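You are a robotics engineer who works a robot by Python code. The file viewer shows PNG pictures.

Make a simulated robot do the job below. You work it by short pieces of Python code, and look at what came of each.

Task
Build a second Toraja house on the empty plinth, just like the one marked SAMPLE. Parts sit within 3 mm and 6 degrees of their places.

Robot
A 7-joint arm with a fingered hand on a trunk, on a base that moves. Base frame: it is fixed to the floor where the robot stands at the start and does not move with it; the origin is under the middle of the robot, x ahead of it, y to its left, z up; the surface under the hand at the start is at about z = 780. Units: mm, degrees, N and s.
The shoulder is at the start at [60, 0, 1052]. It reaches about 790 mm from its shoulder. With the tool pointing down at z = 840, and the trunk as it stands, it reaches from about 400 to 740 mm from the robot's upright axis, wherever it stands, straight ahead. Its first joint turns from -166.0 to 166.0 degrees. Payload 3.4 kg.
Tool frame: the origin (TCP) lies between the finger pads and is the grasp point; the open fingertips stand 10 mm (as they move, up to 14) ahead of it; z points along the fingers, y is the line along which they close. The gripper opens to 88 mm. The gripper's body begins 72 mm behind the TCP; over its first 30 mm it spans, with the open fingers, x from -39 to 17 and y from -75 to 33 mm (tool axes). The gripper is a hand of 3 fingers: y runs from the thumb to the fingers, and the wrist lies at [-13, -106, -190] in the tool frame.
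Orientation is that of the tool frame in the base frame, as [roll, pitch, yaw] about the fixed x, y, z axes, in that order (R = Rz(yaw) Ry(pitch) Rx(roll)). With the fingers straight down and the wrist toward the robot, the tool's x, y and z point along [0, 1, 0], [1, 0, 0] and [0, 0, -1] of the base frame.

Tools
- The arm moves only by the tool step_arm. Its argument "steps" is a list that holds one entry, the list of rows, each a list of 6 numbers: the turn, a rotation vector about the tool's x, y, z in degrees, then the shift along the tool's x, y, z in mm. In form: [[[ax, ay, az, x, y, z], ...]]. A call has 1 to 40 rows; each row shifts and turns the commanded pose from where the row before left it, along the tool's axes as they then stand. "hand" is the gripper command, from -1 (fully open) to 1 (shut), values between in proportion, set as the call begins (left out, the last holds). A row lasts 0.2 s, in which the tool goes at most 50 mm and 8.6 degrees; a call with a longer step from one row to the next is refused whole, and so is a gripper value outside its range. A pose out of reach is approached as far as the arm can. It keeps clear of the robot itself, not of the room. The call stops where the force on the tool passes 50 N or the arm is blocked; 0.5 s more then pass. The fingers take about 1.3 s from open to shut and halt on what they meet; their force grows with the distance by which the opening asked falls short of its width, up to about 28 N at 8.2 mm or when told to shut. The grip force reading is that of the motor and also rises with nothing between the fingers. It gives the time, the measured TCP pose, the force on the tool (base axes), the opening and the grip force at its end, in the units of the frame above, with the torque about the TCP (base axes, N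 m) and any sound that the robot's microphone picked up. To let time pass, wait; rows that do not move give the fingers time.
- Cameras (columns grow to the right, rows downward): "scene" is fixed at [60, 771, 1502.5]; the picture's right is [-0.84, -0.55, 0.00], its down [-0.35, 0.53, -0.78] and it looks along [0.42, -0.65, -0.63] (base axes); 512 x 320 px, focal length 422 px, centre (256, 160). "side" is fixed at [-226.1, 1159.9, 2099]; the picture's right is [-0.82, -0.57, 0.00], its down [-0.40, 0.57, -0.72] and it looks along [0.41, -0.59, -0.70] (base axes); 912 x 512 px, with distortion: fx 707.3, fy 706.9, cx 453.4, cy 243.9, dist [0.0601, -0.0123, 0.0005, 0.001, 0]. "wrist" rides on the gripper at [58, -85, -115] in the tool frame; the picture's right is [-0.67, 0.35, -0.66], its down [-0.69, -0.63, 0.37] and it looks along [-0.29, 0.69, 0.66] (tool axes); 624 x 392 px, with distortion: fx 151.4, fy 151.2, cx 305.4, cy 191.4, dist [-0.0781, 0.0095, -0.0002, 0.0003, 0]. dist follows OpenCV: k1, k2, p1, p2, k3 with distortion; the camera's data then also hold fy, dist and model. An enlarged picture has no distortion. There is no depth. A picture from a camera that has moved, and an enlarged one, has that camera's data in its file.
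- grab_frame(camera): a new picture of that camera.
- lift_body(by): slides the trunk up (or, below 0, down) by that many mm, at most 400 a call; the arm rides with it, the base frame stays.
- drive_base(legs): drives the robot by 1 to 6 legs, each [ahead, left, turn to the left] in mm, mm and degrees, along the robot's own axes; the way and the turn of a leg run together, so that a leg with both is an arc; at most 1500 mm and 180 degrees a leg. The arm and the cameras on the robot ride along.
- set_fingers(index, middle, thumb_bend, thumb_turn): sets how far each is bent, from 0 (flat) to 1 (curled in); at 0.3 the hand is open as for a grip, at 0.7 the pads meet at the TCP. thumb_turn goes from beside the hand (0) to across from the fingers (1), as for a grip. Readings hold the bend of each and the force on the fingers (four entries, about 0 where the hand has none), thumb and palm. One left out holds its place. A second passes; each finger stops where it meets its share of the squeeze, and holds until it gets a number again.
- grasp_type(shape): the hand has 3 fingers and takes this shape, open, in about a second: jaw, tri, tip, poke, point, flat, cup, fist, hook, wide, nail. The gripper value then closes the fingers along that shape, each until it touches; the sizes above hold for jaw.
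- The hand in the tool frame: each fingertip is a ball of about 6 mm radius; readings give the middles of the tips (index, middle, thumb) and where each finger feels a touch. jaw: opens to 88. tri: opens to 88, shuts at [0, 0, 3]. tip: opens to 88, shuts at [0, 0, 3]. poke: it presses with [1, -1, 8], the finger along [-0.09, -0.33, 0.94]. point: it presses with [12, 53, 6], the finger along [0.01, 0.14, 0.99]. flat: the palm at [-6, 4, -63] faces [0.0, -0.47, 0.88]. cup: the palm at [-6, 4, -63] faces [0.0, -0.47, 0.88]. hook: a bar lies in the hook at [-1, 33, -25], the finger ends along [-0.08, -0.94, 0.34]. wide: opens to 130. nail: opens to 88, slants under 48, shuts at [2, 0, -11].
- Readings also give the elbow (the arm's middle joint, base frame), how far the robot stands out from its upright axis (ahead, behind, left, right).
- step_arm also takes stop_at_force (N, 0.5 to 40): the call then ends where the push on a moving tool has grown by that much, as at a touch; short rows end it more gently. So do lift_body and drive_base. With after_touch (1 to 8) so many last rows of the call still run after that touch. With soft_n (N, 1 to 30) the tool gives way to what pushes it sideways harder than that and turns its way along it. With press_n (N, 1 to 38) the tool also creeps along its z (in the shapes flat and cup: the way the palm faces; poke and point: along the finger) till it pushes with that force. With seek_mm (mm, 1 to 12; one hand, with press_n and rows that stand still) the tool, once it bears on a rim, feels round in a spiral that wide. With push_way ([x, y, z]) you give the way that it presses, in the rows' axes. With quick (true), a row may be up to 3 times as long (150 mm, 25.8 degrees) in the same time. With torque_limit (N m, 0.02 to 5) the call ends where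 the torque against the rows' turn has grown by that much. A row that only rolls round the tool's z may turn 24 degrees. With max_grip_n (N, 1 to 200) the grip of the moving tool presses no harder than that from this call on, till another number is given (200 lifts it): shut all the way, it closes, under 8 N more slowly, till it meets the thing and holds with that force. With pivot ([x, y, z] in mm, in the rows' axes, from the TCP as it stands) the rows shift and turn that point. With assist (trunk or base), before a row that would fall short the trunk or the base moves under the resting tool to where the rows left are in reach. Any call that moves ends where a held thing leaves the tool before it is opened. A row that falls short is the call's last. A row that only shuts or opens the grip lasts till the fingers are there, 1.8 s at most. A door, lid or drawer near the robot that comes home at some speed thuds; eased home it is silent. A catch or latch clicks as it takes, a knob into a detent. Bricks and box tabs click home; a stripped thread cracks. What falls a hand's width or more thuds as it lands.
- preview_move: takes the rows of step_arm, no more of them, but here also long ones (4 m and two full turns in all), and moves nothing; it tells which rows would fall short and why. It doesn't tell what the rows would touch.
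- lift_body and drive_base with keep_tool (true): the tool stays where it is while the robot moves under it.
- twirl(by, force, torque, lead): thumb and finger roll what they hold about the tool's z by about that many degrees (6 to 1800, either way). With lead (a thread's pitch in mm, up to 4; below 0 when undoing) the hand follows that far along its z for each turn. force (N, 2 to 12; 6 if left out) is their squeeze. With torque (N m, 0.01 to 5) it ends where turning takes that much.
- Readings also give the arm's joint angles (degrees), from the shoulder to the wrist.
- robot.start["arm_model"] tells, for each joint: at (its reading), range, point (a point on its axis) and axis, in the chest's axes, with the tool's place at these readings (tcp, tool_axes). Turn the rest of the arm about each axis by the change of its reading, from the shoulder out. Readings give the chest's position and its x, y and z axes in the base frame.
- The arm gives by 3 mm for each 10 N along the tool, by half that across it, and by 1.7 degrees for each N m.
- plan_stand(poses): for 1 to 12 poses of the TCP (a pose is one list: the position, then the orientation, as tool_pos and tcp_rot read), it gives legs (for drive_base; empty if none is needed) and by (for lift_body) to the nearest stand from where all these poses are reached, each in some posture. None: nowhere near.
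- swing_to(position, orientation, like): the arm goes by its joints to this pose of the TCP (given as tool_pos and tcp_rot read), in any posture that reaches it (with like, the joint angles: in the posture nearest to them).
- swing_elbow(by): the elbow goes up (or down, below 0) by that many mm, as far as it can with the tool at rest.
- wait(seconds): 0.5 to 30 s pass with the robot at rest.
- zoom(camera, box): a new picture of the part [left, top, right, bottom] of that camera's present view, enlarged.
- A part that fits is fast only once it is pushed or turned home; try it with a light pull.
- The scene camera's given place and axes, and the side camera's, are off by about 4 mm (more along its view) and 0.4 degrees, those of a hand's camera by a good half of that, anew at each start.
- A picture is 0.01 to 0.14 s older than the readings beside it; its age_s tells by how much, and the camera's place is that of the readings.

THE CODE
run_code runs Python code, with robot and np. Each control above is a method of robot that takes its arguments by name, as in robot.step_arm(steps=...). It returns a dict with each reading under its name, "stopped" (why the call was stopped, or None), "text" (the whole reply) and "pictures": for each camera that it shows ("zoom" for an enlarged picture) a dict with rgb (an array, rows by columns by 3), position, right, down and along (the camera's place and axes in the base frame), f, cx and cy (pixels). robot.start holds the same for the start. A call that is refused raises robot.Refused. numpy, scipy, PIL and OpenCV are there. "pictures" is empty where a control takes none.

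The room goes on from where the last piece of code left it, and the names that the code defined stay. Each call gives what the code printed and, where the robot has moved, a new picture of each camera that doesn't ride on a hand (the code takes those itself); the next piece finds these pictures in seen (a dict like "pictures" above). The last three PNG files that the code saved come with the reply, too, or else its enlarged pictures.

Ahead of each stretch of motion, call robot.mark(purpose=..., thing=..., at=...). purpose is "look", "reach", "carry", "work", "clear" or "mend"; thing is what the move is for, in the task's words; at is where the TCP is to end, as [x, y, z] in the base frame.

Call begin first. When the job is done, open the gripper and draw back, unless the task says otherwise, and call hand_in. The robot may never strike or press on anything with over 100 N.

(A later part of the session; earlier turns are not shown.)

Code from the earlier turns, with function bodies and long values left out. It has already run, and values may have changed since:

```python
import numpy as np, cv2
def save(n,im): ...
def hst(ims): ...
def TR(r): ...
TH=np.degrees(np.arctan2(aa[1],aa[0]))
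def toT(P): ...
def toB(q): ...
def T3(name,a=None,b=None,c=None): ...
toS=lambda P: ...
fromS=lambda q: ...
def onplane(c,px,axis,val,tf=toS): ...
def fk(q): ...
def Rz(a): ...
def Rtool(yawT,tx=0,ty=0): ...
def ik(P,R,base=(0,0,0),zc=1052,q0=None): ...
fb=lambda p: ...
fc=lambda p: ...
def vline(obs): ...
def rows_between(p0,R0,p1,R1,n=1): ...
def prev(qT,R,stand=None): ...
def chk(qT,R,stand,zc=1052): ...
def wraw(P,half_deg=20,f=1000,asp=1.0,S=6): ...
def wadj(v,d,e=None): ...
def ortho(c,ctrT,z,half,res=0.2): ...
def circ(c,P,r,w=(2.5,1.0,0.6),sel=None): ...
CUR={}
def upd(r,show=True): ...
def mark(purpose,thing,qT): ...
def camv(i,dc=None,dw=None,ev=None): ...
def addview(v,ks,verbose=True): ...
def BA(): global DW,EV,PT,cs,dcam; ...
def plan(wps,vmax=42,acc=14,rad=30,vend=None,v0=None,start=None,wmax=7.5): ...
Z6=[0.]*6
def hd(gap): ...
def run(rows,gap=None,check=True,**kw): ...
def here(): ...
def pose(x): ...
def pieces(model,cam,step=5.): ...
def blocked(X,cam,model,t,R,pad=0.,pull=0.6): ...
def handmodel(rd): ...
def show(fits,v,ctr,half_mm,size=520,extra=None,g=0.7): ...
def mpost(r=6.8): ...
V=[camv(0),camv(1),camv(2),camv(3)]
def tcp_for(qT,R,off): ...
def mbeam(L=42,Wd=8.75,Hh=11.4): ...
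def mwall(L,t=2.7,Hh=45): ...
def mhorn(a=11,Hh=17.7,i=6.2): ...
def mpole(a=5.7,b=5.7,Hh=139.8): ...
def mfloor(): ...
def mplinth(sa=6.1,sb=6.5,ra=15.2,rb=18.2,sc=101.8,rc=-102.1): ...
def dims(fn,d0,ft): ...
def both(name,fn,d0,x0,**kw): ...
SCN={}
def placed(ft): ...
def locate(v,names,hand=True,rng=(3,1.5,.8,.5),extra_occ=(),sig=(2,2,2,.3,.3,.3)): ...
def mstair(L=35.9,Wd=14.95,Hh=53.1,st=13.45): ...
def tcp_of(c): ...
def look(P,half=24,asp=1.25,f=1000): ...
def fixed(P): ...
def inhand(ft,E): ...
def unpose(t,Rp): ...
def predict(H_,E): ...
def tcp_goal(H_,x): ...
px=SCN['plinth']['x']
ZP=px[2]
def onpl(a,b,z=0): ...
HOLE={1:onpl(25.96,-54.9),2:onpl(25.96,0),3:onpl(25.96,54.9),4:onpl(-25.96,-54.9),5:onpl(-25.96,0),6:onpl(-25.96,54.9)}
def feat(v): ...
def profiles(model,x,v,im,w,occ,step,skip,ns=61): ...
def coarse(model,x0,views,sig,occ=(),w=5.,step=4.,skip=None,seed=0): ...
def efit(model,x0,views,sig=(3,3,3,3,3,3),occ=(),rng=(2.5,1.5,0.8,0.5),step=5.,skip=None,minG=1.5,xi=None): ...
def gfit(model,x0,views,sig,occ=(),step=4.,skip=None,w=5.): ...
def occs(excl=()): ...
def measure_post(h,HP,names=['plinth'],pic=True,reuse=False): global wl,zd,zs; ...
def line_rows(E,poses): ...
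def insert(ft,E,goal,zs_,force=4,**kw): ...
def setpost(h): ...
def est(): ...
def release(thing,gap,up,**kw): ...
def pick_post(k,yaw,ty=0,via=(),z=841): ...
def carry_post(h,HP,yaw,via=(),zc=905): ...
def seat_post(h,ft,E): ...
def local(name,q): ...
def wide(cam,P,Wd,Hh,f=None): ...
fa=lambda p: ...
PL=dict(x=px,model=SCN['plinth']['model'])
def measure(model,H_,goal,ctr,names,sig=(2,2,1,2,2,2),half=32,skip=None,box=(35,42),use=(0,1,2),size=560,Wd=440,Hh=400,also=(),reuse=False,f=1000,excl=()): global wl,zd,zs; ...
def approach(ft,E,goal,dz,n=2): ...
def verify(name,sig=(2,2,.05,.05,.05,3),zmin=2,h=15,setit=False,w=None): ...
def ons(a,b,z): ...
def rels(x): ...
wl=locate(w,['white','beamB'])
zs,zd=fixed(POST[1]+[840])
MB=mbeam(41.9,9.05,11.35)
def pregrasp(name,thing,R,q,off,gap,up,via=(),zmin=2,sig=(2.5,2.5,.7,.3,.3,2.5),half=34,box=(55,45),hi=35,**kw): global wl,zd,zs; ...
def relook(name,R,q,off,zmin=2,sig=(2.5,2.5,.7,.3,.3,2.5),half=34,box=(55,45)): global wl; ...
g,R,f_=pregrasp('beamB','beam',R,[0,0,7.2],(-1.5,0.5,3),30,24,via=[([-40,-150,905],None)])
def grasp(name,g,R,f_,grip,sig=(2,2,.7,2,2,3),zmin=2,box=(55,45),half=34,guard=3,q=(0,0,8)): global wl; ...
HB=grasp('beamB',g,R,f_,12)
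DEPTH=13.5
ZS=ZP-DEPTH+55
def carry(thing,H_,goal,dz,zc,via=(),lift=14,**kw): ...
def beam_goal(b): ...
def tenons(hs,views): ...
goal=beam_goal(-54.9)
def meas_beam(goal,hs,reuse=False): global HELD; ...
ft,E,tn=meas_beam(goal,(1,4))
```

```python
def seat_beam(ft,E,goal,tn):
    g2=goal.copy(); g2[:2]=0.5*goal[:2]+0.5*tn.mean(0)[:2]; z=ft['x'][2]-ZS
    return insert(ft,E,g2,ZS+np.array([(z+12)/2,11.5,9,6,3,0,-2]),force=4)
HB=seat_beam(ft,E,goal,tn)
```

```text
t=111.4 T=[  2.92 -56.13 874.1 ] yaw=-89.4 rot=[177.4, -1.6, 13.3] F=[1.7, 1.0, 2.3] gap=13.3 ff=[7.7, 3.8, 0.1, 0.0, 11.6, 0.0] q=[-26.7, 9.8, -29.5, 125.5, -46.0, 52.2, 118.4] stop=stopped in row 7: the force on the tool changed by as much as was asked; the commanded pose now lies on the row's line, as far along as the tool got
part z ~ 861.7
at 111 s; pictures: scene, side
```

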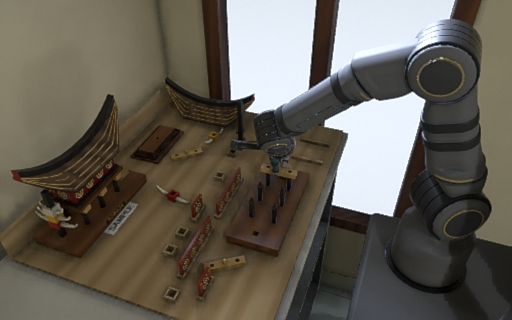

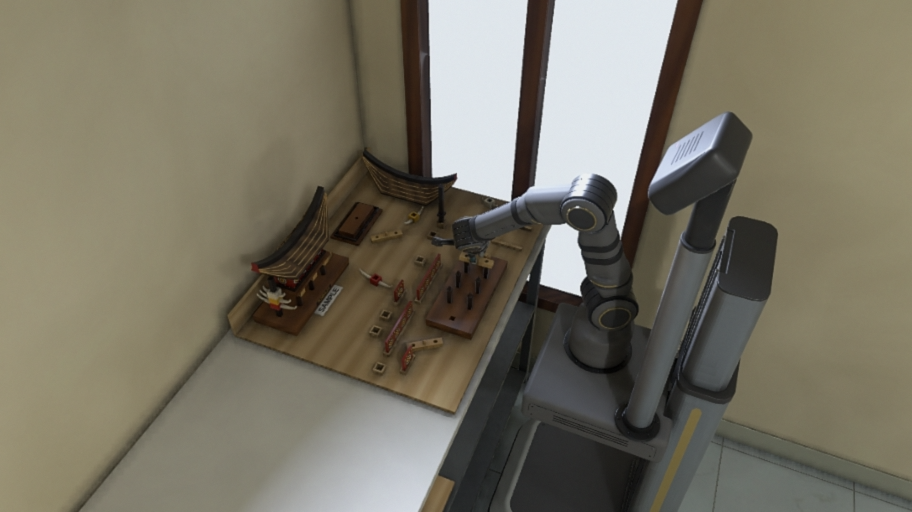

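```python
DOFF=np.zeros(3)
release('beam',30,30); SCN['beam1']=dict(x=goal.copy(),model=list(MB))
R=Rtool(SCN['beamA']['x'][5]-90)
g,R,f_=pregrasp('beamA','beam',R,[0,0,7.2],(-1.5,-0.3,3),30,22,via=[([120,-78,905],None)])
_=verify('beam1',sig=(1,1,1,1,1,2),h=6)
```

```text
t=113.6 T=[  2.13 -56.47 903.4 ] yaw=-89.4 rot=[177.4, -1.6, 13.3] F=[-0.5, -0.5, -0.3] gap=29.2 ff=[0.0, 0.1, 0.0, 0.0, 0.0, 0.1] q=[-27.0, 5.2, -29.3, 124.0, -45.6, 57.3, 114.9] stop=None
t=116.7 T=[ 278.56 -106.61  825.8 ] yaw=-48.8 rot=[179.9, 0.3, 53.8] F=[0.7, -1.1, -0.9] gap=29.2 ff=[0.0, 0.0, 0.1, 0.1, 0.0, 0.0] q=[5.9, 60.8, -10.2, 50.9, -21.8, 41.5, 53.0] stop=None
beamA by reading [ 0.37 -1.75 -0.04  0.02  0.18 -0.16] [0.15 0.27 0.4  0.27 0.26 0.23] [n=39 in=1.00 med=0.03]
to go [  0.18  -3.18 -21.29] [[4.1, 20.7, 3.9], [-8.6, 21.3, 2.7], [0.5, -21.6, 2.8]]
beam1 [ 0.7  -0.22  0.63  0.26  0.21  0.71] [n=71 in=0.96 med=0.03] [n=73 in=0.97 med=0.03]
at 117 s; pictures: scene, side, a.png
```

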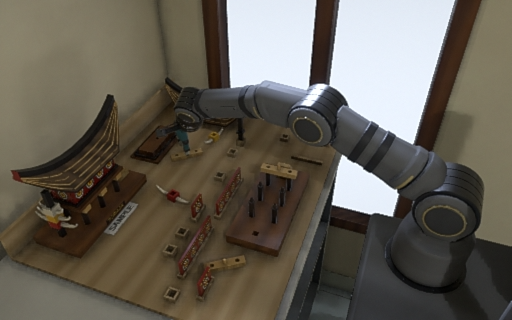

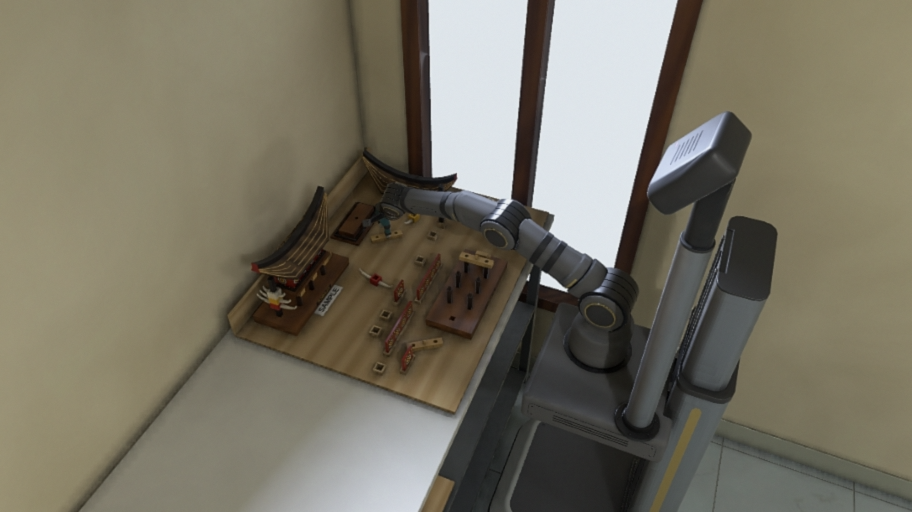

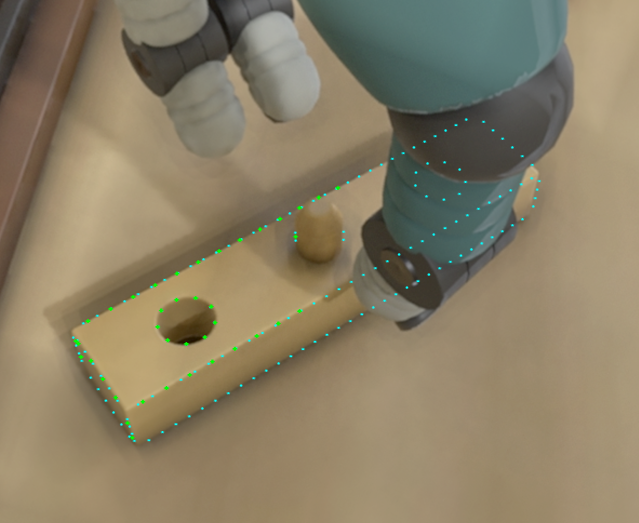

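```python
HB=grasp('beamA',g,R,f_,12)
ff=CUR['finger forces']; assert min(ff[0],ff[1])>1 and ff[4]>5
del SCN['beamA']; goal=beam_goal(0); ZS=ZP+41.9; goal[2]=ZS
carry('beam',HB,goal,17,912)
ft,E,tn=meas_beam(goal,(2,5))
```

```text
t=118.2 T=[ 279.02 -108.66  804.9 ] yaw=-48.8 rot=[179.7, -0.1, 53.8] F=[0.1, 0.2, 0.4] gap=29.2 ff=[0.1, 0.0, 0.0, 0.1, 0.0, 0.0] q=[5.9, 62.7, -10.7, 51.6, -21.9, 38.7, 54.3] stop=None
t=119.6 T=[ 279.   -108.76  805.4 ] yaw=-48.8 rot=[179.7, -0.1, 53.8] F=[-0.2, 0.4, 0.8] gap=12.3 ff=[9.0, 3.0, 0.0, 0.0, 12.3, 0.0] q=[5.9, 62.6, -10.7, 51.6, -21.9, 38.7, 54.2] stop=None
[[4.2, 10.3, 3.8], [-9.0, 12.5, 3.0], [0.0, -13.8, 2.5]] [[4.2, 7.1, 4.2], [-10.2, 8.2, 2.9], [-0.4, -11.1, 2.7]]
held [-0.26  1.33  0.54  1.26  1.19  2.07] [0.24 0.4  0.51 0.54 0.46 0.37] [n=32 in=1.00 med=0.04]
in hand [-1.72 -0.95 10.54]
t=122.5 T=[  1.08   0.96 889.9 ] yaw=-91.9 rot=[178.0, -0.1, 10.8] F=[0.7, -0.6, 0.4] gap=11.9 ff=[8.9, 3.2, 0.0, 0.0, 12.2, 0.1] q=[-31.1, 9.2, -24.0, 121.8, -39.8, 63.1, 121.5] stop=None
locate n 135 in 0.81 d [ 0.11  1.12 -1.9  -0.15  0.08  0.12] sd [0.28 0.19 0.26 0.07 0.09 0.04]
tcp [  1.39   1.65 888.31] pred [-0.25  1.57 15.88  0.02  0.28  0.02] 
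fit-goal [ 0.44  2.61 17.67  1.36  2.13  0.81] [0.05 0.09 0.1  0.21 0.17 0.15] [n=53 in=0.94 med=0.08] [n=67 in=0.82 med=0.13] [n=55 in=0.87 med=0.11]
tenon 2 [ 0.22 -0.05 48.92] [n=20 in=0.90 med=0.09] [n=27 in=0.81 med=0.13] [n=25 in=0.56 med=0.27]
tenon 5 [-0.06 -0.07 48.81] [n=7 in=0.86 med=0.09] [n=29 in=0.79 med=0.20] [n=28 in=0.86 med=0.09]
at 122 s; pictures: scene, side, a.png
```

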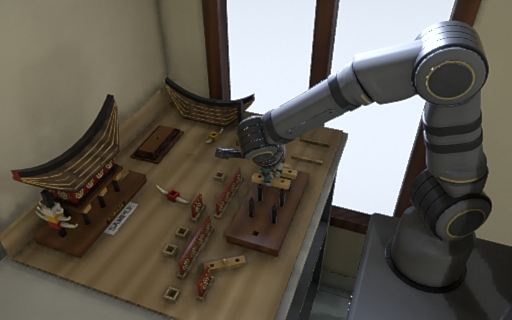

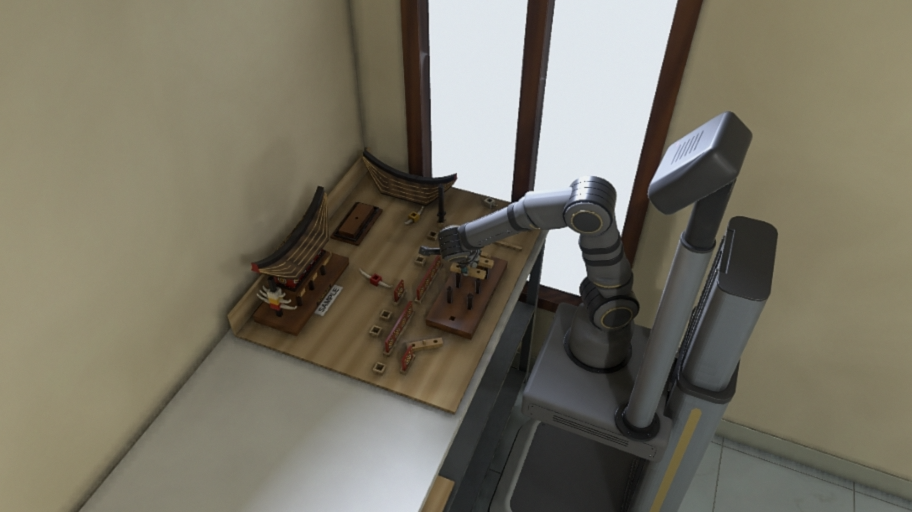

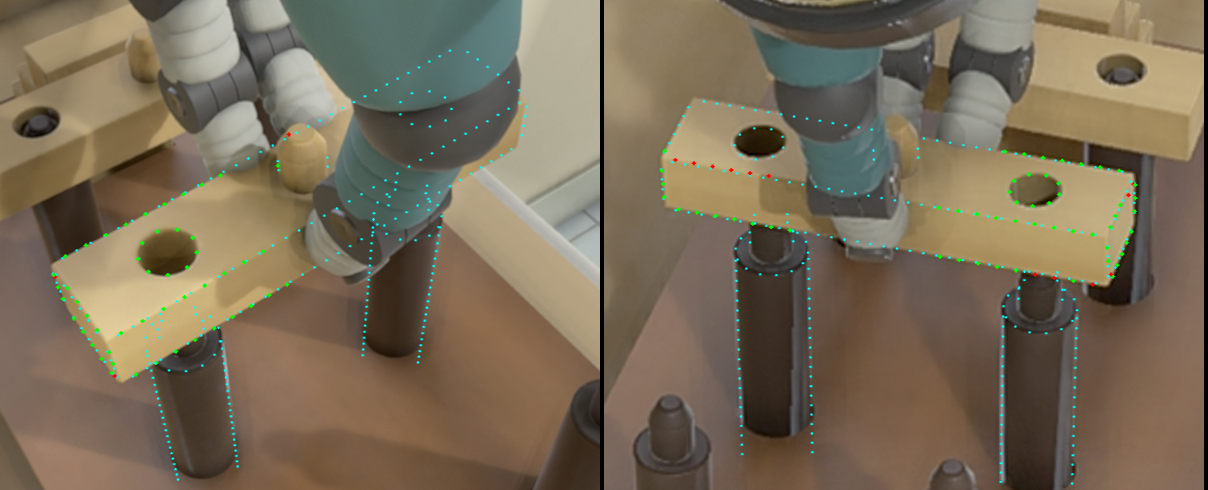

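```python
ft['x'][1]-=0.4; ft['x'][2]-=0.5
HB=seat_beam(ft,E,goal,tn)
```

```text
t=124.2 T=[  0.16  -0.38 872.5 ] yaw=-93.1 rot=[176.8, -2.2, 9.7] F=[-0.6, 0.2, 2.5] gap=12.0 ff=[9.0, 3.6, 0.0, 0.1, 12.7, 0.0] q=[-31.5, 11.3, -24.1, 124.0, -41.9, 59.8, 127.4] stop=None
part z ~ 861.6
at 124 s; pictures: scene, side
```

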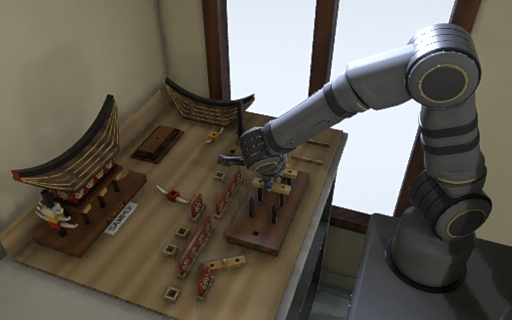

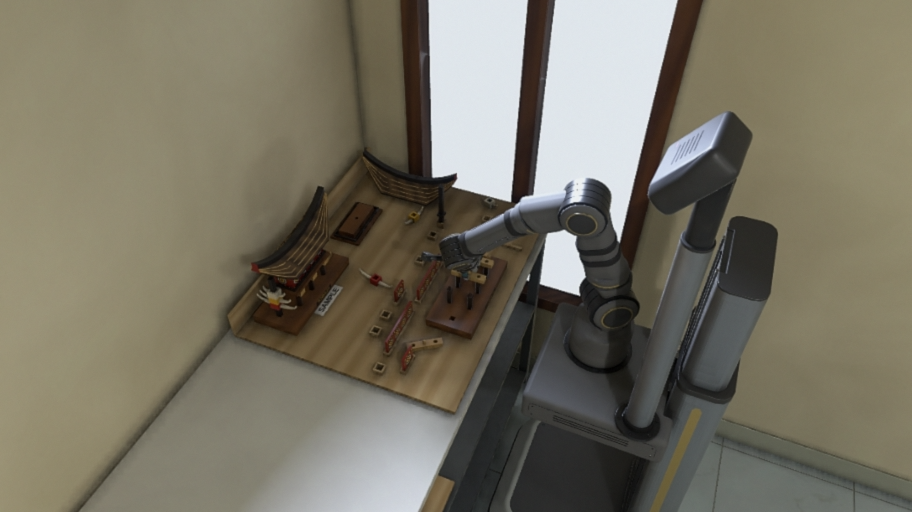

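```python
release('beam',29,30); SCN['beam2']=dict(x=goal.copy(),model=list(MB))
R=Rtool(SCN['beamC']['x'][5]-90)
g,R,f_=pregrasp('beamC','beam',R,[0,0,7.2],(-1.5,-0.5,3),29,22,via=[([15,110,903],None)],hi=45)
_=verify('beam2',sig=(1,1,.3,1,1,2),h=6)
```

```text
t=126.1 T=[  1.05  -0.99 900.1 ] yaw=-93.1 rot=[176.9, -2.2, 9.7] F=[0.4, -0.1, -0.2] gap=28.5 ff=[0.1, 0.0, 0.0, 0.1, 0.0, 0.0] q=[-31.7, 7.2, -23.9, 122.5, -41.7, 64.5, 124.5] stop=None
t=128.4 T=[ 36.44 186.41 828.  ] yaw=-54.9 rot=[-180.0, 0.0, 47.7] F=[-1.1, -0.3, 0.5] gap=28.5 ff=[0.1, 0.0, 0.1, 0.0, 0.0, 0.0] q=[-42.7, 22.2, -10.3, 116.4, -45.2, 50.3, 120.3] stop=None
beamC by reading [-0.58 -0.39 -0.15  0.14  0.23 -0.28] [0.13 0.28 0.42 0.27 0.26 0.23] [n=36 in=1.00 med=0.06]
to go [  0.31  -1.19 -23.48] [[6.1, 20.7, 4.2], [-9.6, 20.4, 2.7], [-0.2, -21.2, 1.9]]
beam2 [ 0.27 -0.87  0.03  0.13  0.15 -0.48] [n=34 in=0.88 med=0.04] [n=50 in=0.82 med=0.04]
at 128 s; pictures: scene, side, a.png
```

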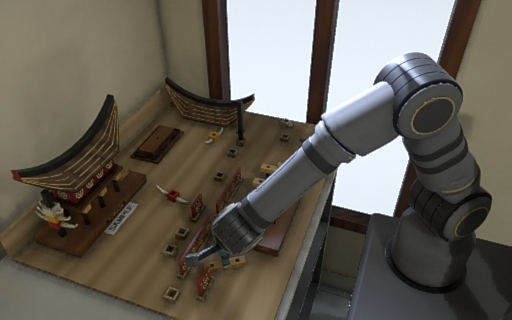

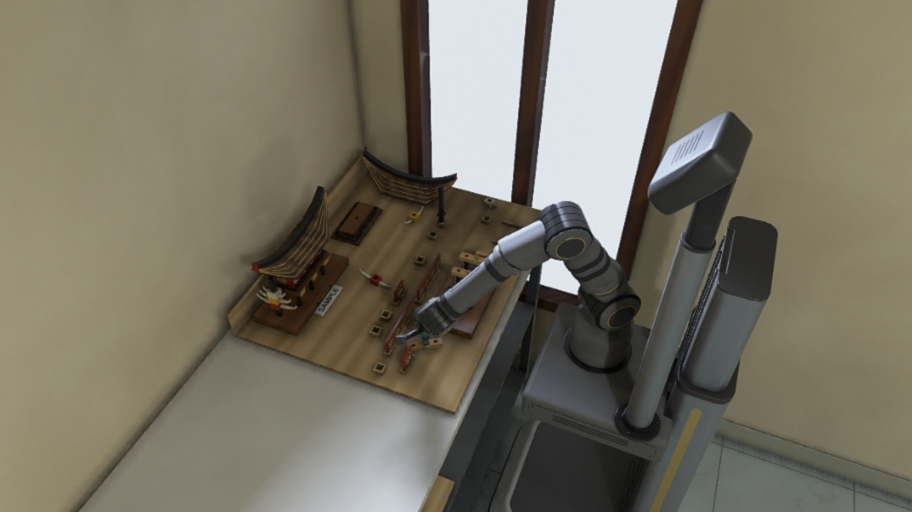

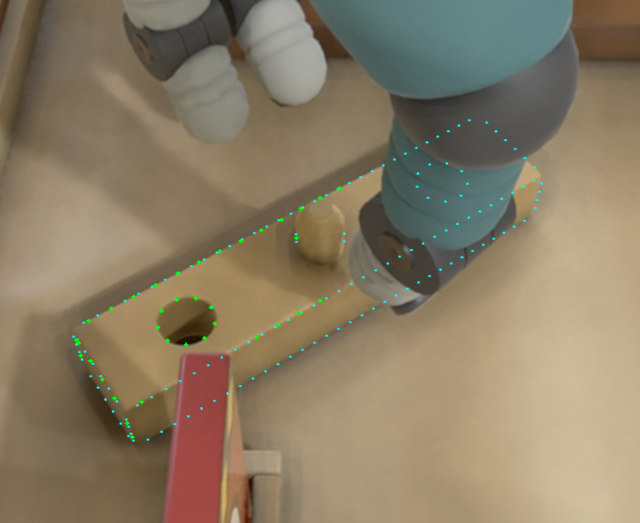

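```python
HB=grasp('beamC',g,R,f_,12)
ff=CUR['finger forces']; assert min(ff[0],ff[1])>1 and ff[4]>5
del SCN['beamC']; goal=beam_goal(54.9)
carry('beam',HB,goal,16,908,lift=40)
ft,E,tn=meas_beam(goal,(3,6))
```

```text
t=130.0 T=[ 36.6  184.84 803.1 ] yaw=-55.9 rot=[180.0, 0.1, 46.7] F=[-0.1, -0.5, 0.5] gap=28.5 ff=[0.0, 0.0, 0.1, 0.0, 0.0, 0.0] q=[-43.0, 26.3, -10.8, 116.3, -46.2, 47.8, 123.9] stop=None
t=131.2 T=[ 36.62 184.94 803.2 ] yaw=-55.9 rot=[180.0, 0.1, 46.7] F=[0.0, -0.1, -0.4] gap=16.0 ff=[6.5, 2.3, 0.0, 0.0, 8.9, 0.0] q=[-43.0, 26.3, -10.8, 116.2, -46.2, 47.8, 123.9] stop=None
[[4.0, 11.2, 2.8], [-9.4, 12.5, 4.1], [0.2, -14.9, 2.1]] [[4.6, 8.6, 2.6], [-9.2, 7.6, 3.1], [0.4, -10.4, 2.2]]
held [-0.74 -0.69  0.26  0.78 -0.15  0.98] [0.2  0.4  0.46 0.75 0.58 0.54] [n=23 in=0.74 med=0.06]
in hand [-2.23 -0.53  8.62]
t=133.7 T=[  3.1   55.64 887.9 ] yaw=-91.3 rot=[179.0, 0.3, 11.3] F=[-0.1, -0.2, 0.0] gap=14.3 ff=[8.9, 2.6, 0.0, 0.0, 11.4, 0.1] q=[-33.9, 11.3, -18.6, 118.9, -35.6, 67.3, 125.3] stop=None
locate n 74 in 0.80 d [ 0.57  0.81 -1.77 -0.17  0.06  0.01] sd [0.37 0.22 0.42 0.09 0.12 0.05]
tcp [  3.66  55.99 886.45] pred [ 1.39  0.8  15.97 -0.41 -0.22  0.09] 
fit-goal [ 1.8   1.41 17.    2.19  2.57 -2.91] [0.06 0.11 0.12 0.22 0.2  0.16] [n=52 in=0.92 med=0.10] [n=56 in=0.91 med=0.11] [n=49 in=0.92 med=0.10]
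tenon 3 [ 0.08 -0.46 48.91] [n=20 in=0.85 med=0.07] [n=26 in=0.88 med=0.10] [n=22 in=0.82 med=0.14]
tenon 6 [-0.42  0.02 48.97] [n=6 in=1.00 med=0.17] [n=28 in=0.89 med=0.11] [n=25 in=0.84 med=0.08]
at 134 s; pictures: scene, side, a.png
```

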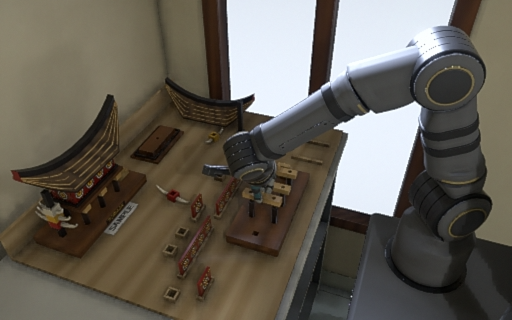

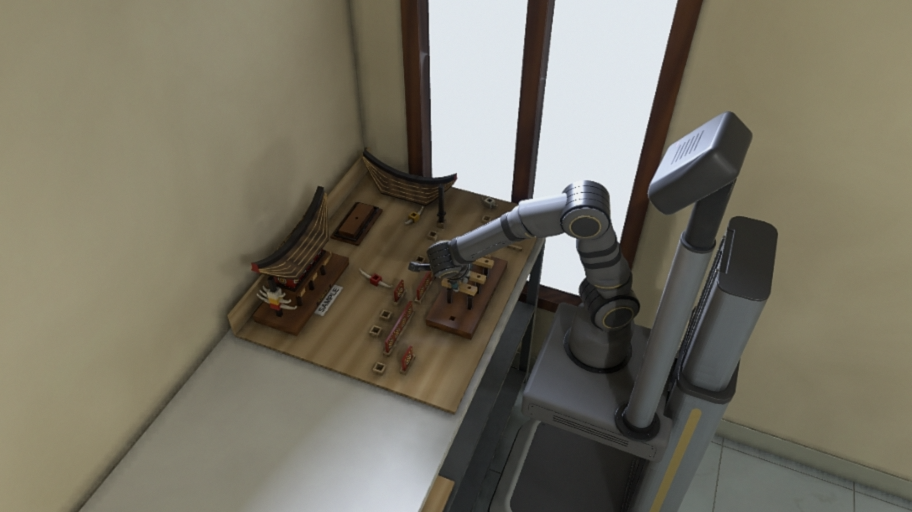

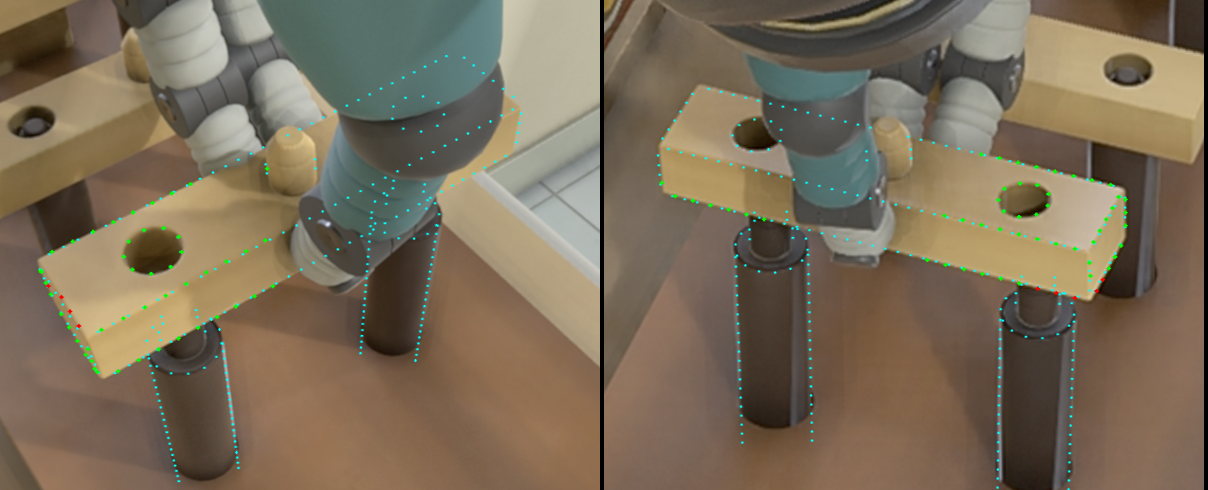

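```python
ft['x'][1]-=0.2; ft['x'][2]-=0.3
HB=seat_beam(ft,E,goal,tn)
def pv(qT,R,stand=None,via=None):
    P=toB(qT); x,y,h=CUR['robot x, y, heading']
    if stand is not None:
        B=toB([stand[0],stand[1],0]); dR=Rz(h-TH); P=np.array([x,y,0])+dR@(P-B); R=dR@R
    p0,R0=TR(CUR); rows=rows_between(p0,R0,P,R,6)
    return robot.preview_move(steps=[[[float(v) for v in row] for row in rows]])['text'].split('\n')[0][:330]
F=(-360,-140)
for n,q,R_,st in [('red place',[0,102,868],Rtool(-90,0,25),None),('red hover',[0,102,965],Rtool(-90,0,25),None),('red pick',[230,47,808],Rtool(-102,0,25),None),('yel pick',[241,-205,808],Rtool(-13,0,10),None),('pole place',[0,102,915],Rtool(0),None),('pole hover',[0,102,950],Rtool(0),None),
    ('wall F',[-8,64,922],Rtool(-90,0,28),F),('wall F hi',[-8,64,960],Rtool(-90,0,28),F),('wall F0',[0,64,922],Rtool(-90),F)]: print(n,pv(q,R_,st))
```

```text
t=135.9 T=[  0.3   55.04 870.4 ] yaw=-88.5 rot=[177.1, -2.3, 14.3] F=[1.0, -0.1, 1.5] gap=14.3 ff=[8.9, 2.3, 0.1, 0.0, 11.6, 0.1] q=[-35.3, 11.5, -18.2, 123.4, -40.6, 62.6, 130.8] stop=stopped in row 7: the force on the tool changed by as much as was asked; the commanded pose now lies on the row's line, as far along as the tool got
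part z ~ 861.1
red place every row is in reach
red hover every row is in reach
red pick every row is in reach
yel pick every row is in reach
pole place every row is in reach
pole hover every row is in reach
wall F every row is in reach
wall F hi every row is in reach
wall F0 every row is in reach
at 136 s; pictures: scene, side
```

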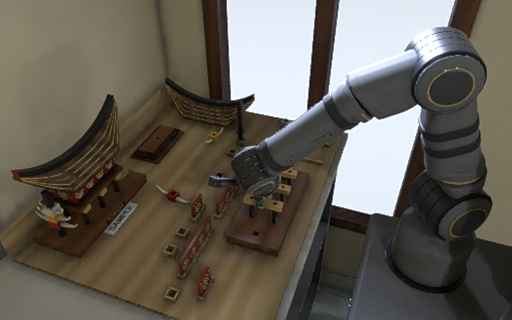

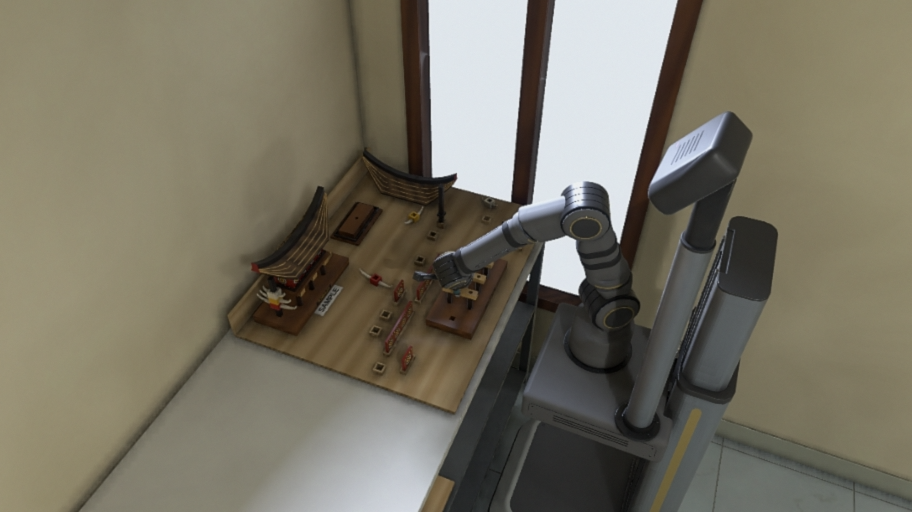

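```python
release('beam',29,34); SCN['beam3']=dict(x=goal.copy(),model=list(MB))
MPOLE=mpole(5.55,5.55,139.7); SCN['pole']['model']=MPOLE
R=Rtool(0); g=tcp_for(local('pole',[0,0,95]),R,(-1.8,0.3,3)); mark('reach','pole',g)
run(plan([([70,-20,915],None),([158,-105,900],R),(g+[0,24,0],R)],start=est(),rad=[50,35]),gap=30)
w=look(local('pole',[0,0,80]),half=40,f=900); zs=wide('scene',local('pole',[0,0,70]),300,420); zd=wide('side',local('pole',[0,0,70]),300,420)
f_=gfit(MPOLE,SCN['pole']['x'],[w],sig=(2.5,2.5,.7,.2,.2,1),occ=occs(['pole']),skip=lambda p:p[:,2]<22); print(f_['x']-SCN['pole']['x'],f_['sd'],f_['txt'])
t,Rp=pose(f_['x']); g=tcp_for(toT(t+Rp@[0,0,95]),R,(-1.8,0.3,3)); print(g-toT(TR(CUR)[0]))
for n in ('beam1','beam2','beam3'): verify(n,sig=(1,1,.3,1,1,2),h=6)
save('a.png',hst([show([f_],w,toB(local('pole',[0,0,85])),(45,65),size=700),show([SCN['pole']],zs,toB(local('pole',[0,0,75])),(45,65),size=700)]))
```

```text
t=137.9 T=[  0.15  53.43 904.6 ] yaw=-88.4 rot=[177.1, -2.3, 14.4] F=[0.5, -0.3, -0.9] gap=29.3 ff=[0.1, 0.1, 0.1, 0.0, 0.0, 0.1] q=[-35.5, 6.7, -18.1, 121.7, -40.2, 68.1, 127.2] stop=None
t=141.5 T=[ 159.86 -184.82  891.4 ] yaw=-0.1 rot=[-179.8, 0.0, 102.5] F=[0.4, -0.8, 0.3] gap=30.0 ff=[0.0, 0.0, 0.1, 0.0, 0.0, 0.0] q=[44.0, 36.2, 14.1, 81.2, 21.2, 34.2, -49.3] stop=None
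[ 1.64 -1.98  0.13 -0.    0.01  0.62] [0.36 0.4  0.68 0.2  0.2  0.7 ] [n=8 in=0.88 med=0.09]
[  1.95 -26.43   0.59]
beam1 [ 0.79 -0.44  0.41  0.12  0.04  0.86] [n=71 in=0.96 med=0.04] [n=73 in=0.95 med=0.03]
beam2 [ 0.22 -0.77  0.14 -0.03  0.18 -0.55] [n=70 in=0.94 med=0.04] [n=73 in=0.95 med=0.04]
beam3 [-0.25 -0.28  0.14  0.87  0.2   0.74] [n=71 in=0.96 med=0.05] [n=73 in=0.92 med=0.06]
at 141 s; pictures: scene, side, a.png
```

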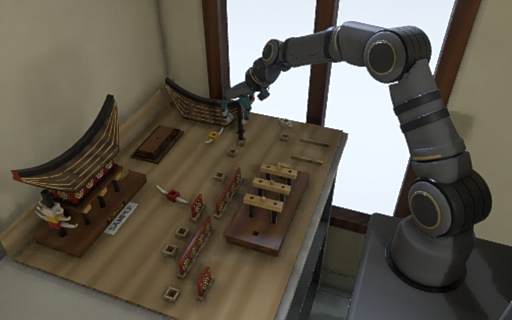

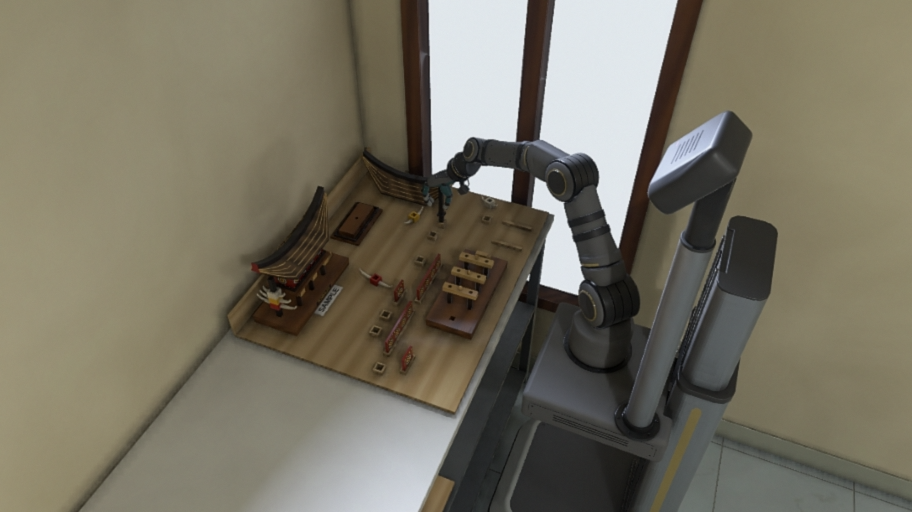

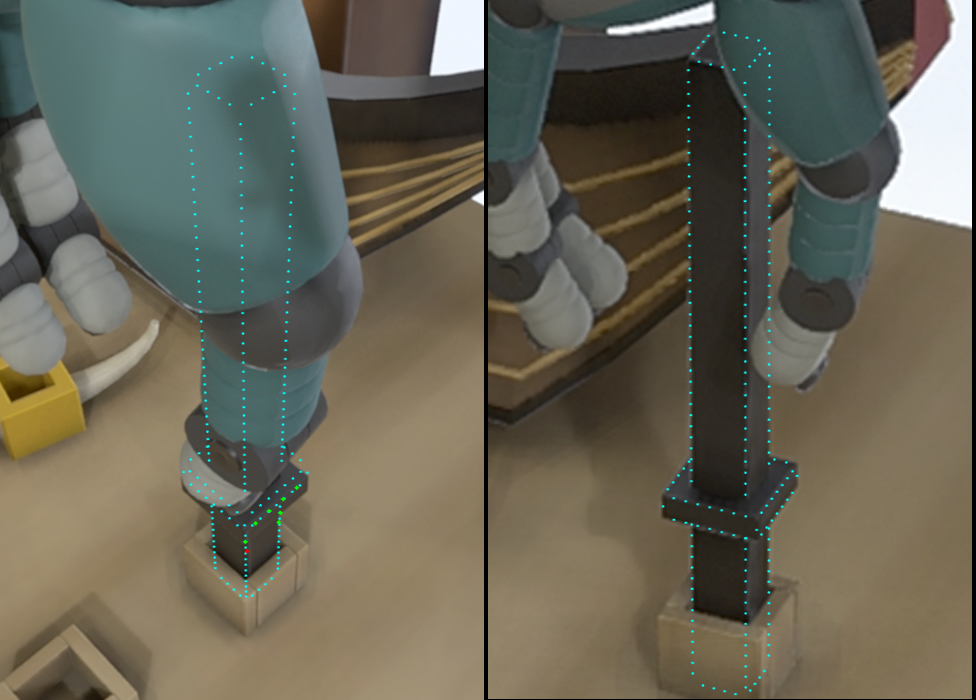

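```python
wl=locate(w,['yellow','pole']); E=tcp_of(wl); g=tcp_for(local('pole',[0,0,95]),R,(-1.8,0.3,3)); print(g-toT(E[0]))
E=(E[0],TR(CUR)[1])
run(plan([(g,R)],start=E,vmax=14,acc=7))
w=look(local('pole',[0,0,80]),half=40,f=900)
f_=gfit(MPOLE,SCN['pole']['x'],[w],sig=(2,2,.7,.2,.2,1),occ=occs(['pole']),skip=lambda p:p[:,2]<22); t,Rp=pose(f_['x']); E=TR(CUR); print('pole in tool',E[1].T@(t+Rp@[0,0,95]-E[0]),f_['sd'],f_['txt'])
save('a.png',show([f_],w,toB(local('pole',[0,0,85])),(45,65),size=600))
```

```text
locate n 28 in 0.82 d [ 0.72 -0.19 -0.66 -0.07 -0.04 -0.03] sd [0.57 1.01 1.01 0.24 0.2  0.2 ]
[ -0.39 -23.91   1.01]
t=142.5 T=[ 160.45 -209.14  892.5 ] yaw=-0.2 rot=[-179.9, 0.1, 102.4] F=[0.0, -0.3, 0.0] gap=30.0 ff=[0.0, 0.1, 0.0, 0.0, 0.0, 0.0] q=[45.6, 39.2, 13.8, 76.0, 21.0, 37.1, -50.8] stop=None
pole in tool [-1.77  0.05  4.05] [0.17 0.12 0.37 0.09 0.15 0.27] [n=76 in=0.86 med=0.08]
at 142 s; pictures: scene, side, a.png
```

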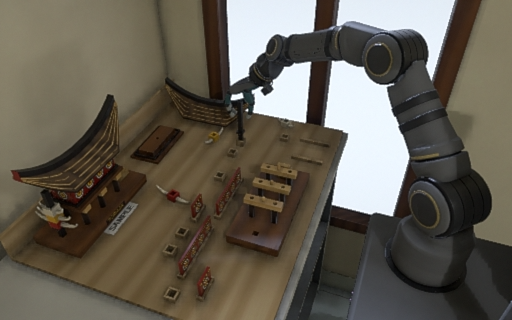

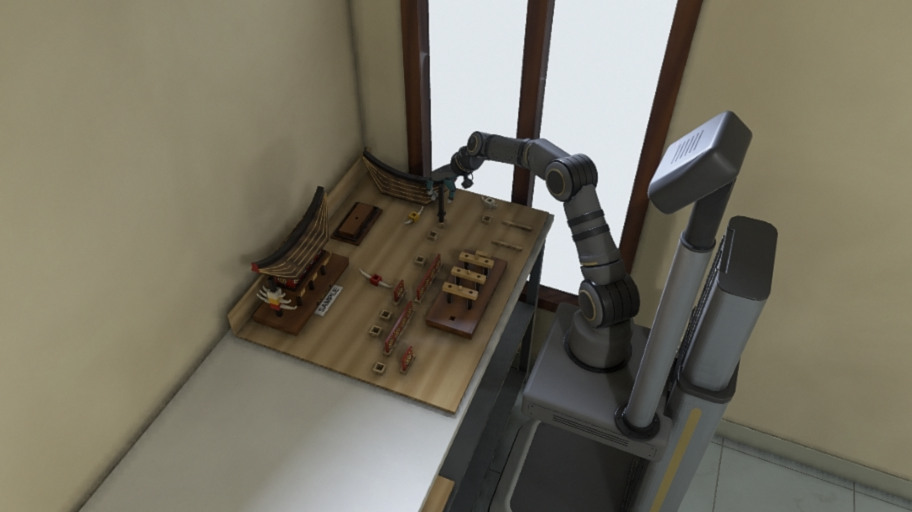

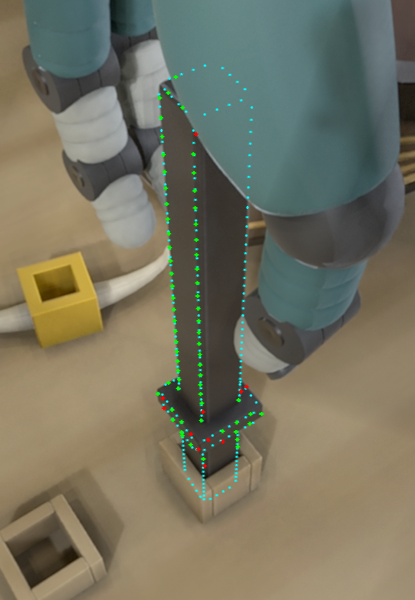

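```python
_pieces=pieces
def pieces(model,cam,step=5.):
    m2=[]
    for m in model:
        if m[0]=='box' and len(m)>3:
            c=np.array(m[1],float); h=np.array(m[2],float)
            for ax in range(3):
                i,j=[k for k in range(3) if k!=ax]
                for si in(-1,1):
                    for sj in(-1,1):
                        a_,b_=(cam[i]-c[i])*si>h[i],(cam[j]-c[j])*sj>h[j]
                        if (a_!=b_) or (a_ and b_ and m[3]=='top' and j==2):
                            a=c.copy(); a[i]+=si*h[i]; a[j]+=sj*h[j]; b=a.copy(); a[ax]-=h[ax]; b[ax]+=h[ax]; m2.append(('seg',a,b))
        else: m2.append(m)
    return _pieces(m2,cam,step)
def mpole(a=5.6,b=5.6,Hh=139.7,c=9.6,zc=43.,hc=2.5): return [('box',(0,0,Hh/2),(a,b,Hh/2),'s'),('box',(0,0,zc),(c,c,hc),'s')]
wl=locate(w,['yellow']); zs=wide('scene',local('pole',[0,0,70]),300,420)
V5=V+[zs]
d0=[5.6,5.6,139.7,9.6,43,2.5]; x0=np.r_[SCN['pole']['x'][:2],794.3,0,0,0]
for it in range(2):
    ft=efit(mpole(*d0),x0,V,sig=(1,1,.05,.05,.05,3),rng=(1.2,.7,.5),skip=lambda p:p[:,2]<24); d0,x0=dims(mpole,d0,ft); print(d0,x0,ft['txt'])
MPOLE=mpole(*d0); SCN['pole']=dict(x=x0,model=MPOLE)
f_=gfit(MPOLE,x0,[w],sig=(2,2,.7,.1,.1,.5),occ=occs(['pole']),skip=lambda p:p[:,2]<22); t,Rp=pose(f_['x']); E=TR(CUR); print('pole in tool',E[1].T@(t+Rp@[0,0,95]-E[0]),f_['x']-x0,f_['sd'],f_['txt'])
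save('a.png',hst([show([f_],w,toB(local('pole',[0,0,85])),(35,65),size=700),show([ft],V[0],toB(local('pole',[0,0,80])),(25,60),size=700),show([ft],V[3],toB(local('pole',[0,0,80])),(55,55),size=700)]))
```

```text
locate n 33 in 0.94 d [-0.39 -0.69  0.21 -0.05 -0.06  0.21] sd [1.04 1.05 1.18 0.24 0.23 0.23]
[  5.58   5.53 139.78   9.59  43.05   2.92] [ 160.51 -211.22  794.28   -0.01   -0.04    0.47] [n=54 in=0.83 med=0.16] [n=54 in=0.87 med=0.13] [n=52 in=0.69 med=0.15] [n=54 in=0.67 med=0.16]
[  5.61   5.5  139.82   9.62  42.93   2.86] [ 160.51 -211.2   794.27   -0.01   -0.04    0.65] [n=53 in=0.85 med=0.12] [n=53 in=0.96 med=0.10] [n=51 in=0.71 med=0.10] [n=52 in=0.63 med=0.18]
pole in tool [-1.84 -0.17  3.77] [-0.12  0.19 -0.54 -0.01 -0.03  0.1 ] [0.19 0.14 0.37 0.06 0.09 0.41] [n=41 in=0.95 med=0.03]
at 142 s; pictures: a.png
```

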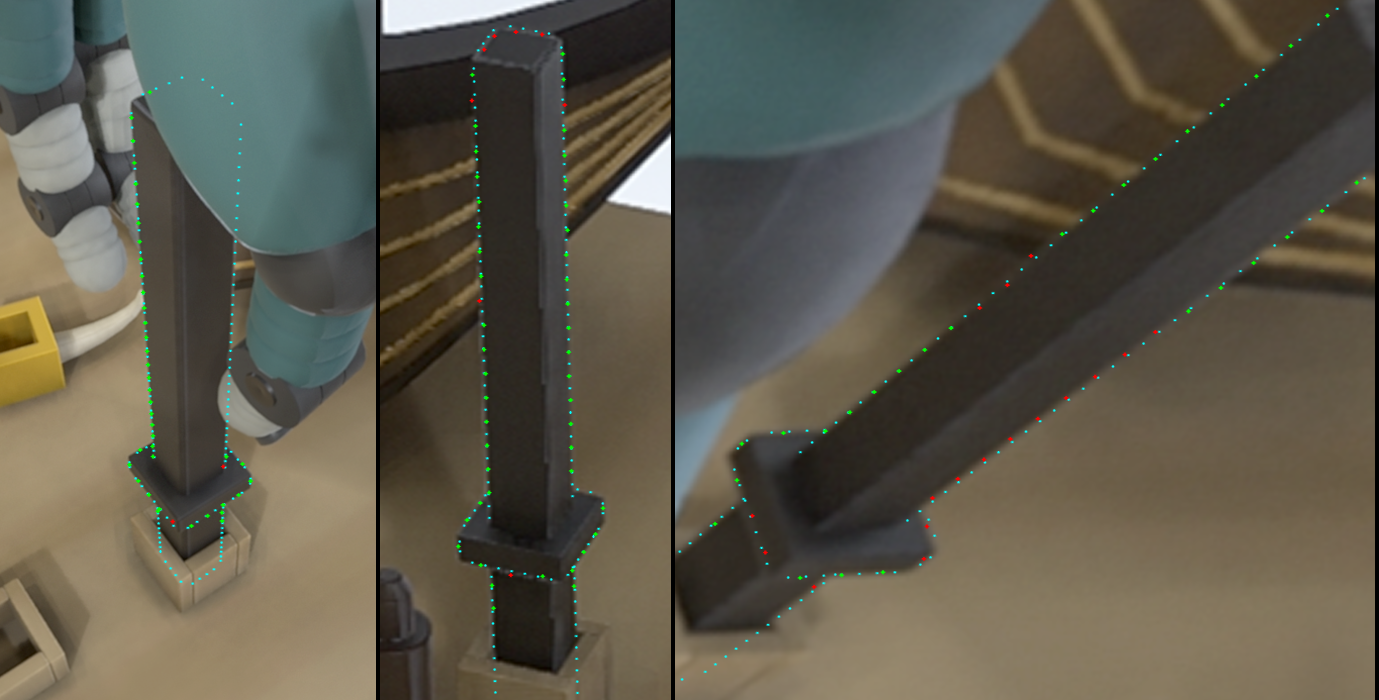

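```python
MPOLE=mpole(5.56,5.56,139.8,9.6,42.95,2.87)
r=run([Z6],gap=0,max_grip_n=12); print(r['fingertips'],r.get('touch'))
ff=CUR['finger forces']; assert min(ff[0],ff[1])>1 and ff[4]>4
w=look(local('pole',[0,0,80]),half=40,f=900); f2=gfit(MPOLE,f_['x'],[w],sig=(1,1,.7,1.5,1.5,4),occ=occs(['pole']),skip=lambda p:p[:,2]<22); print(f2['x']-f_['x'],f2['sd'],f2['txt'])
HPo=inhand(f2,TR(CUR)); del SCN['pole']
goal=np.r_[onpl(0,101.86),0,0,px[5]]
carry('pole',HPo,goal,8,985,lift=26,via=[([50,55,990],None)])
ft,E=measure(MPOLE,HPo,goal,goal[:3]+[0,0,50],['plinth','beam3','posth3','posth6'],sig=(2.5,2.5,.7,2,2,4),half=40,f=900,box=(35,62),size=700,also=[PL],Wd=320,Hh=480)
```

```text
t=144.1 T=[ 160.44 -208.72  892.4 ] yaw=-0.1 rot=[-179.9, 0.1, 102.5] F=[-0.8, 1.6, 0.4] gap=6.1 ff=[3.9, 3.0, 0.0, 0.0, 4.9, 0.0] q=[45.6, 39.2, 13.9, 76.1, 21.0, 37.1, -50.9] stop=None
[[4.9, 3.0, 1.1], [-8.7, 10.8, 3.3], [-0.9, -10.3, 1.6]] [[1.0, 2.0, 2.9], [-9.2, 6.6, 4.6], [-1.0, -5.0, 2.4]]
[ 0.21  0.52  0.07  1.7  -0.63 -5.14] [0.55 0.38 0.56 0.47 0.69 0.74] [n=36 in=0.86 med=0.07]
t=147.6 T=[ -2.28 107.48 926.1 ] yaw=4.2 rot=[-179.7, 2.0, 106.9] F=[1.2, -0.6, 0.2] gap=3.3 ff=[4.5, 8.6, 0.1, 0.1, 9.2, 0.0] q=[26.0, -21.0, 28.7, 140.7, 22.7, 22.2, -18.9] stop=None
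locate n 82 in 0.85 d [ 0.81  1.73 -3.34 -0.37 -0.04 -0.18] sd [0.31 0.22 0.33 0.05 0.08 0.07]
tcp [ -1.38 107.93 923.05] pred [-1.31 -0.3   4.64 -0.55 -0.47 -0.09] 
fit-goal [ -2.58  -3.96   5.23   0.45   1.25 -16.7 ] [0.05 0.09 0.12 0.07 0.04 0.41] [n=37 in=0.70 med=0.18] [n=74 in=0.76 med=0.14] [n=71 in=0.77 med=0.17]
at 148 s; pictures: scene, side, a.png
```

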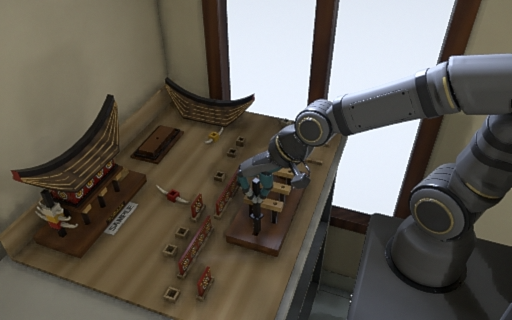

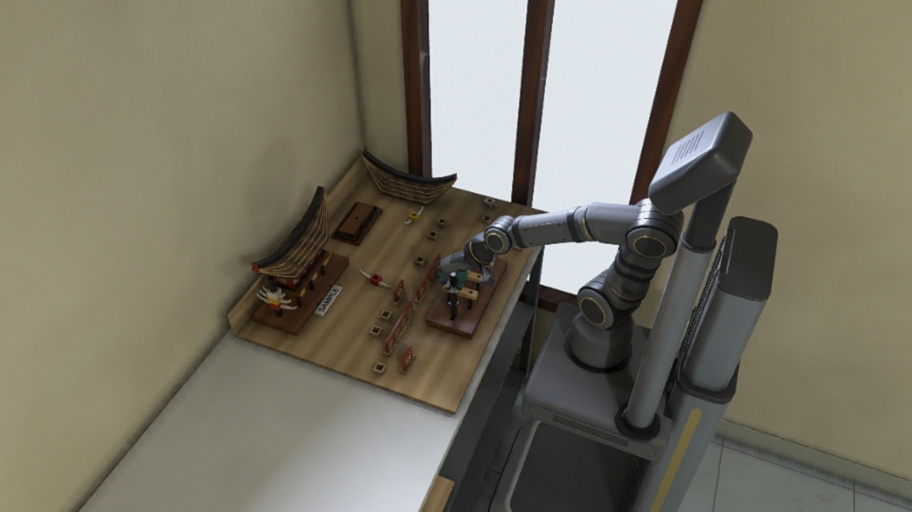

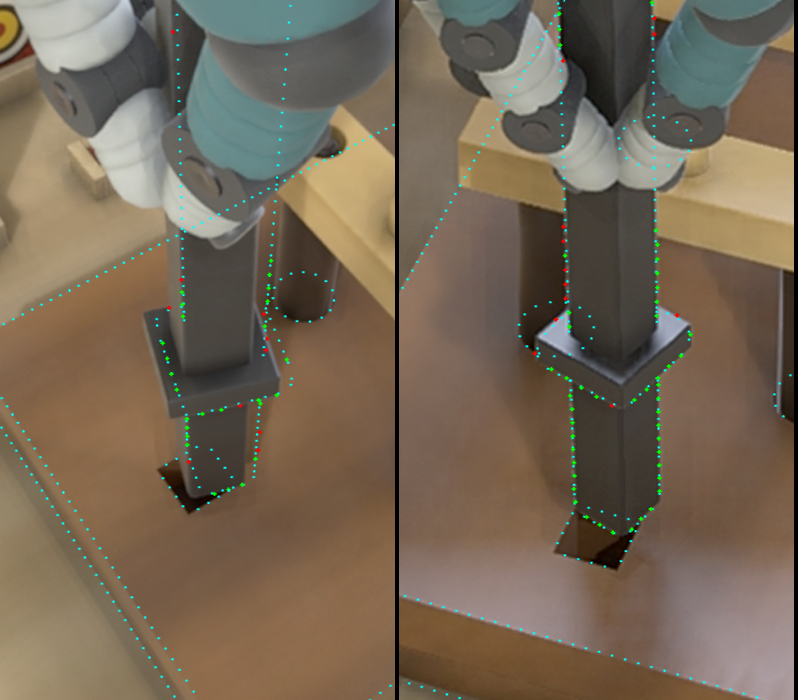

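```python
print(CUR['fingertips'],CUR.get('touch'))
for n in ('beam1','beam2','beam3'): verify(n,sig=(1,1,.3,.3,.3,2),h=6,setit=(n=='beam3')) if n=='beam3' else None
w=look(goal[:3]+[0,0,40],half=42,f=900); wl=locate(w,['plinth','beam3','posth6','S1','L2'],extra_occ=[(MPOLE,)+pose(ft['x'])+(4.,)]); E=tcp_of(wl); print(toT(E[0]))
best=None
for yw in (-20,-26,-32):
    x0=ft['x'].copy(); x0[5]=yw; x0[2]=predict(HPo,E)[2]+0.7
    f_=gfit(MPOLE,x0,[wl,zs,zd],sig=(2.5,2.5,1,1.5,1.5,4),occ=occs(),step=3.5); sc=sum((np.abs(r)<.3).sum() for r in f_['rs']); print(yw,f_['x']-goal,sc,f_['txt'])
    if best is None or sc>best[0]: best=(sc,f_)
ft=best[1]; save('a.png',hst([show([ft,PL],v,toB(goal[:3]+[0,0,45]),(30,55),size=760) for v in (wl,zs,zd)]))
```

```text
[[4.5, 0.0, 2.3], [-9.3, 8.7, 2.7], [0.1, -7.9, 2.6]] [[1.1, -0.8, 1.9], [-8.8, 6.2, 3.3], [-0.7, -3.7, 1.6]]
beam3 [-0.23 -0.56  0.02  0.53  0.3   0.34] [n=34 in=0.97 med=0.07] [n=31 in=0.87 med=0.09]
locate n 144 in 0.69 d [ 0.55  0.32 -1.29 -0.02  0.13 -0.03] sd [0.23 0.42 0.25 0.07 0.07 0.04]
[ -1.98 107.62 924.6 ]
-20 [ -3.66  -0.98   8.93   0.33   1.14 -16.6 ] 160 [n=51 in=0.82 med=0.17] [n=75 in=0.85 med=0.12] [n=70 in=0.77 med=0.15]
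-26 [ -3.68  -0.94   8.97   0.33   1.14 -16.92] 158 [n=51 in=0.78 med=0.18] [n=75 in=0.85 med=0.12] [n=69 in=0.78 med=0.14]
-32 [ -3.68  -0.92   8.98   0.33   1.14 -17.1 ] 157 [n=51 in=0.78 med=0.19] [n=75 in=0.84 med=0.11] [n=69 in=0.78 med=0.14]
at 148 s; pictures: a.png
```

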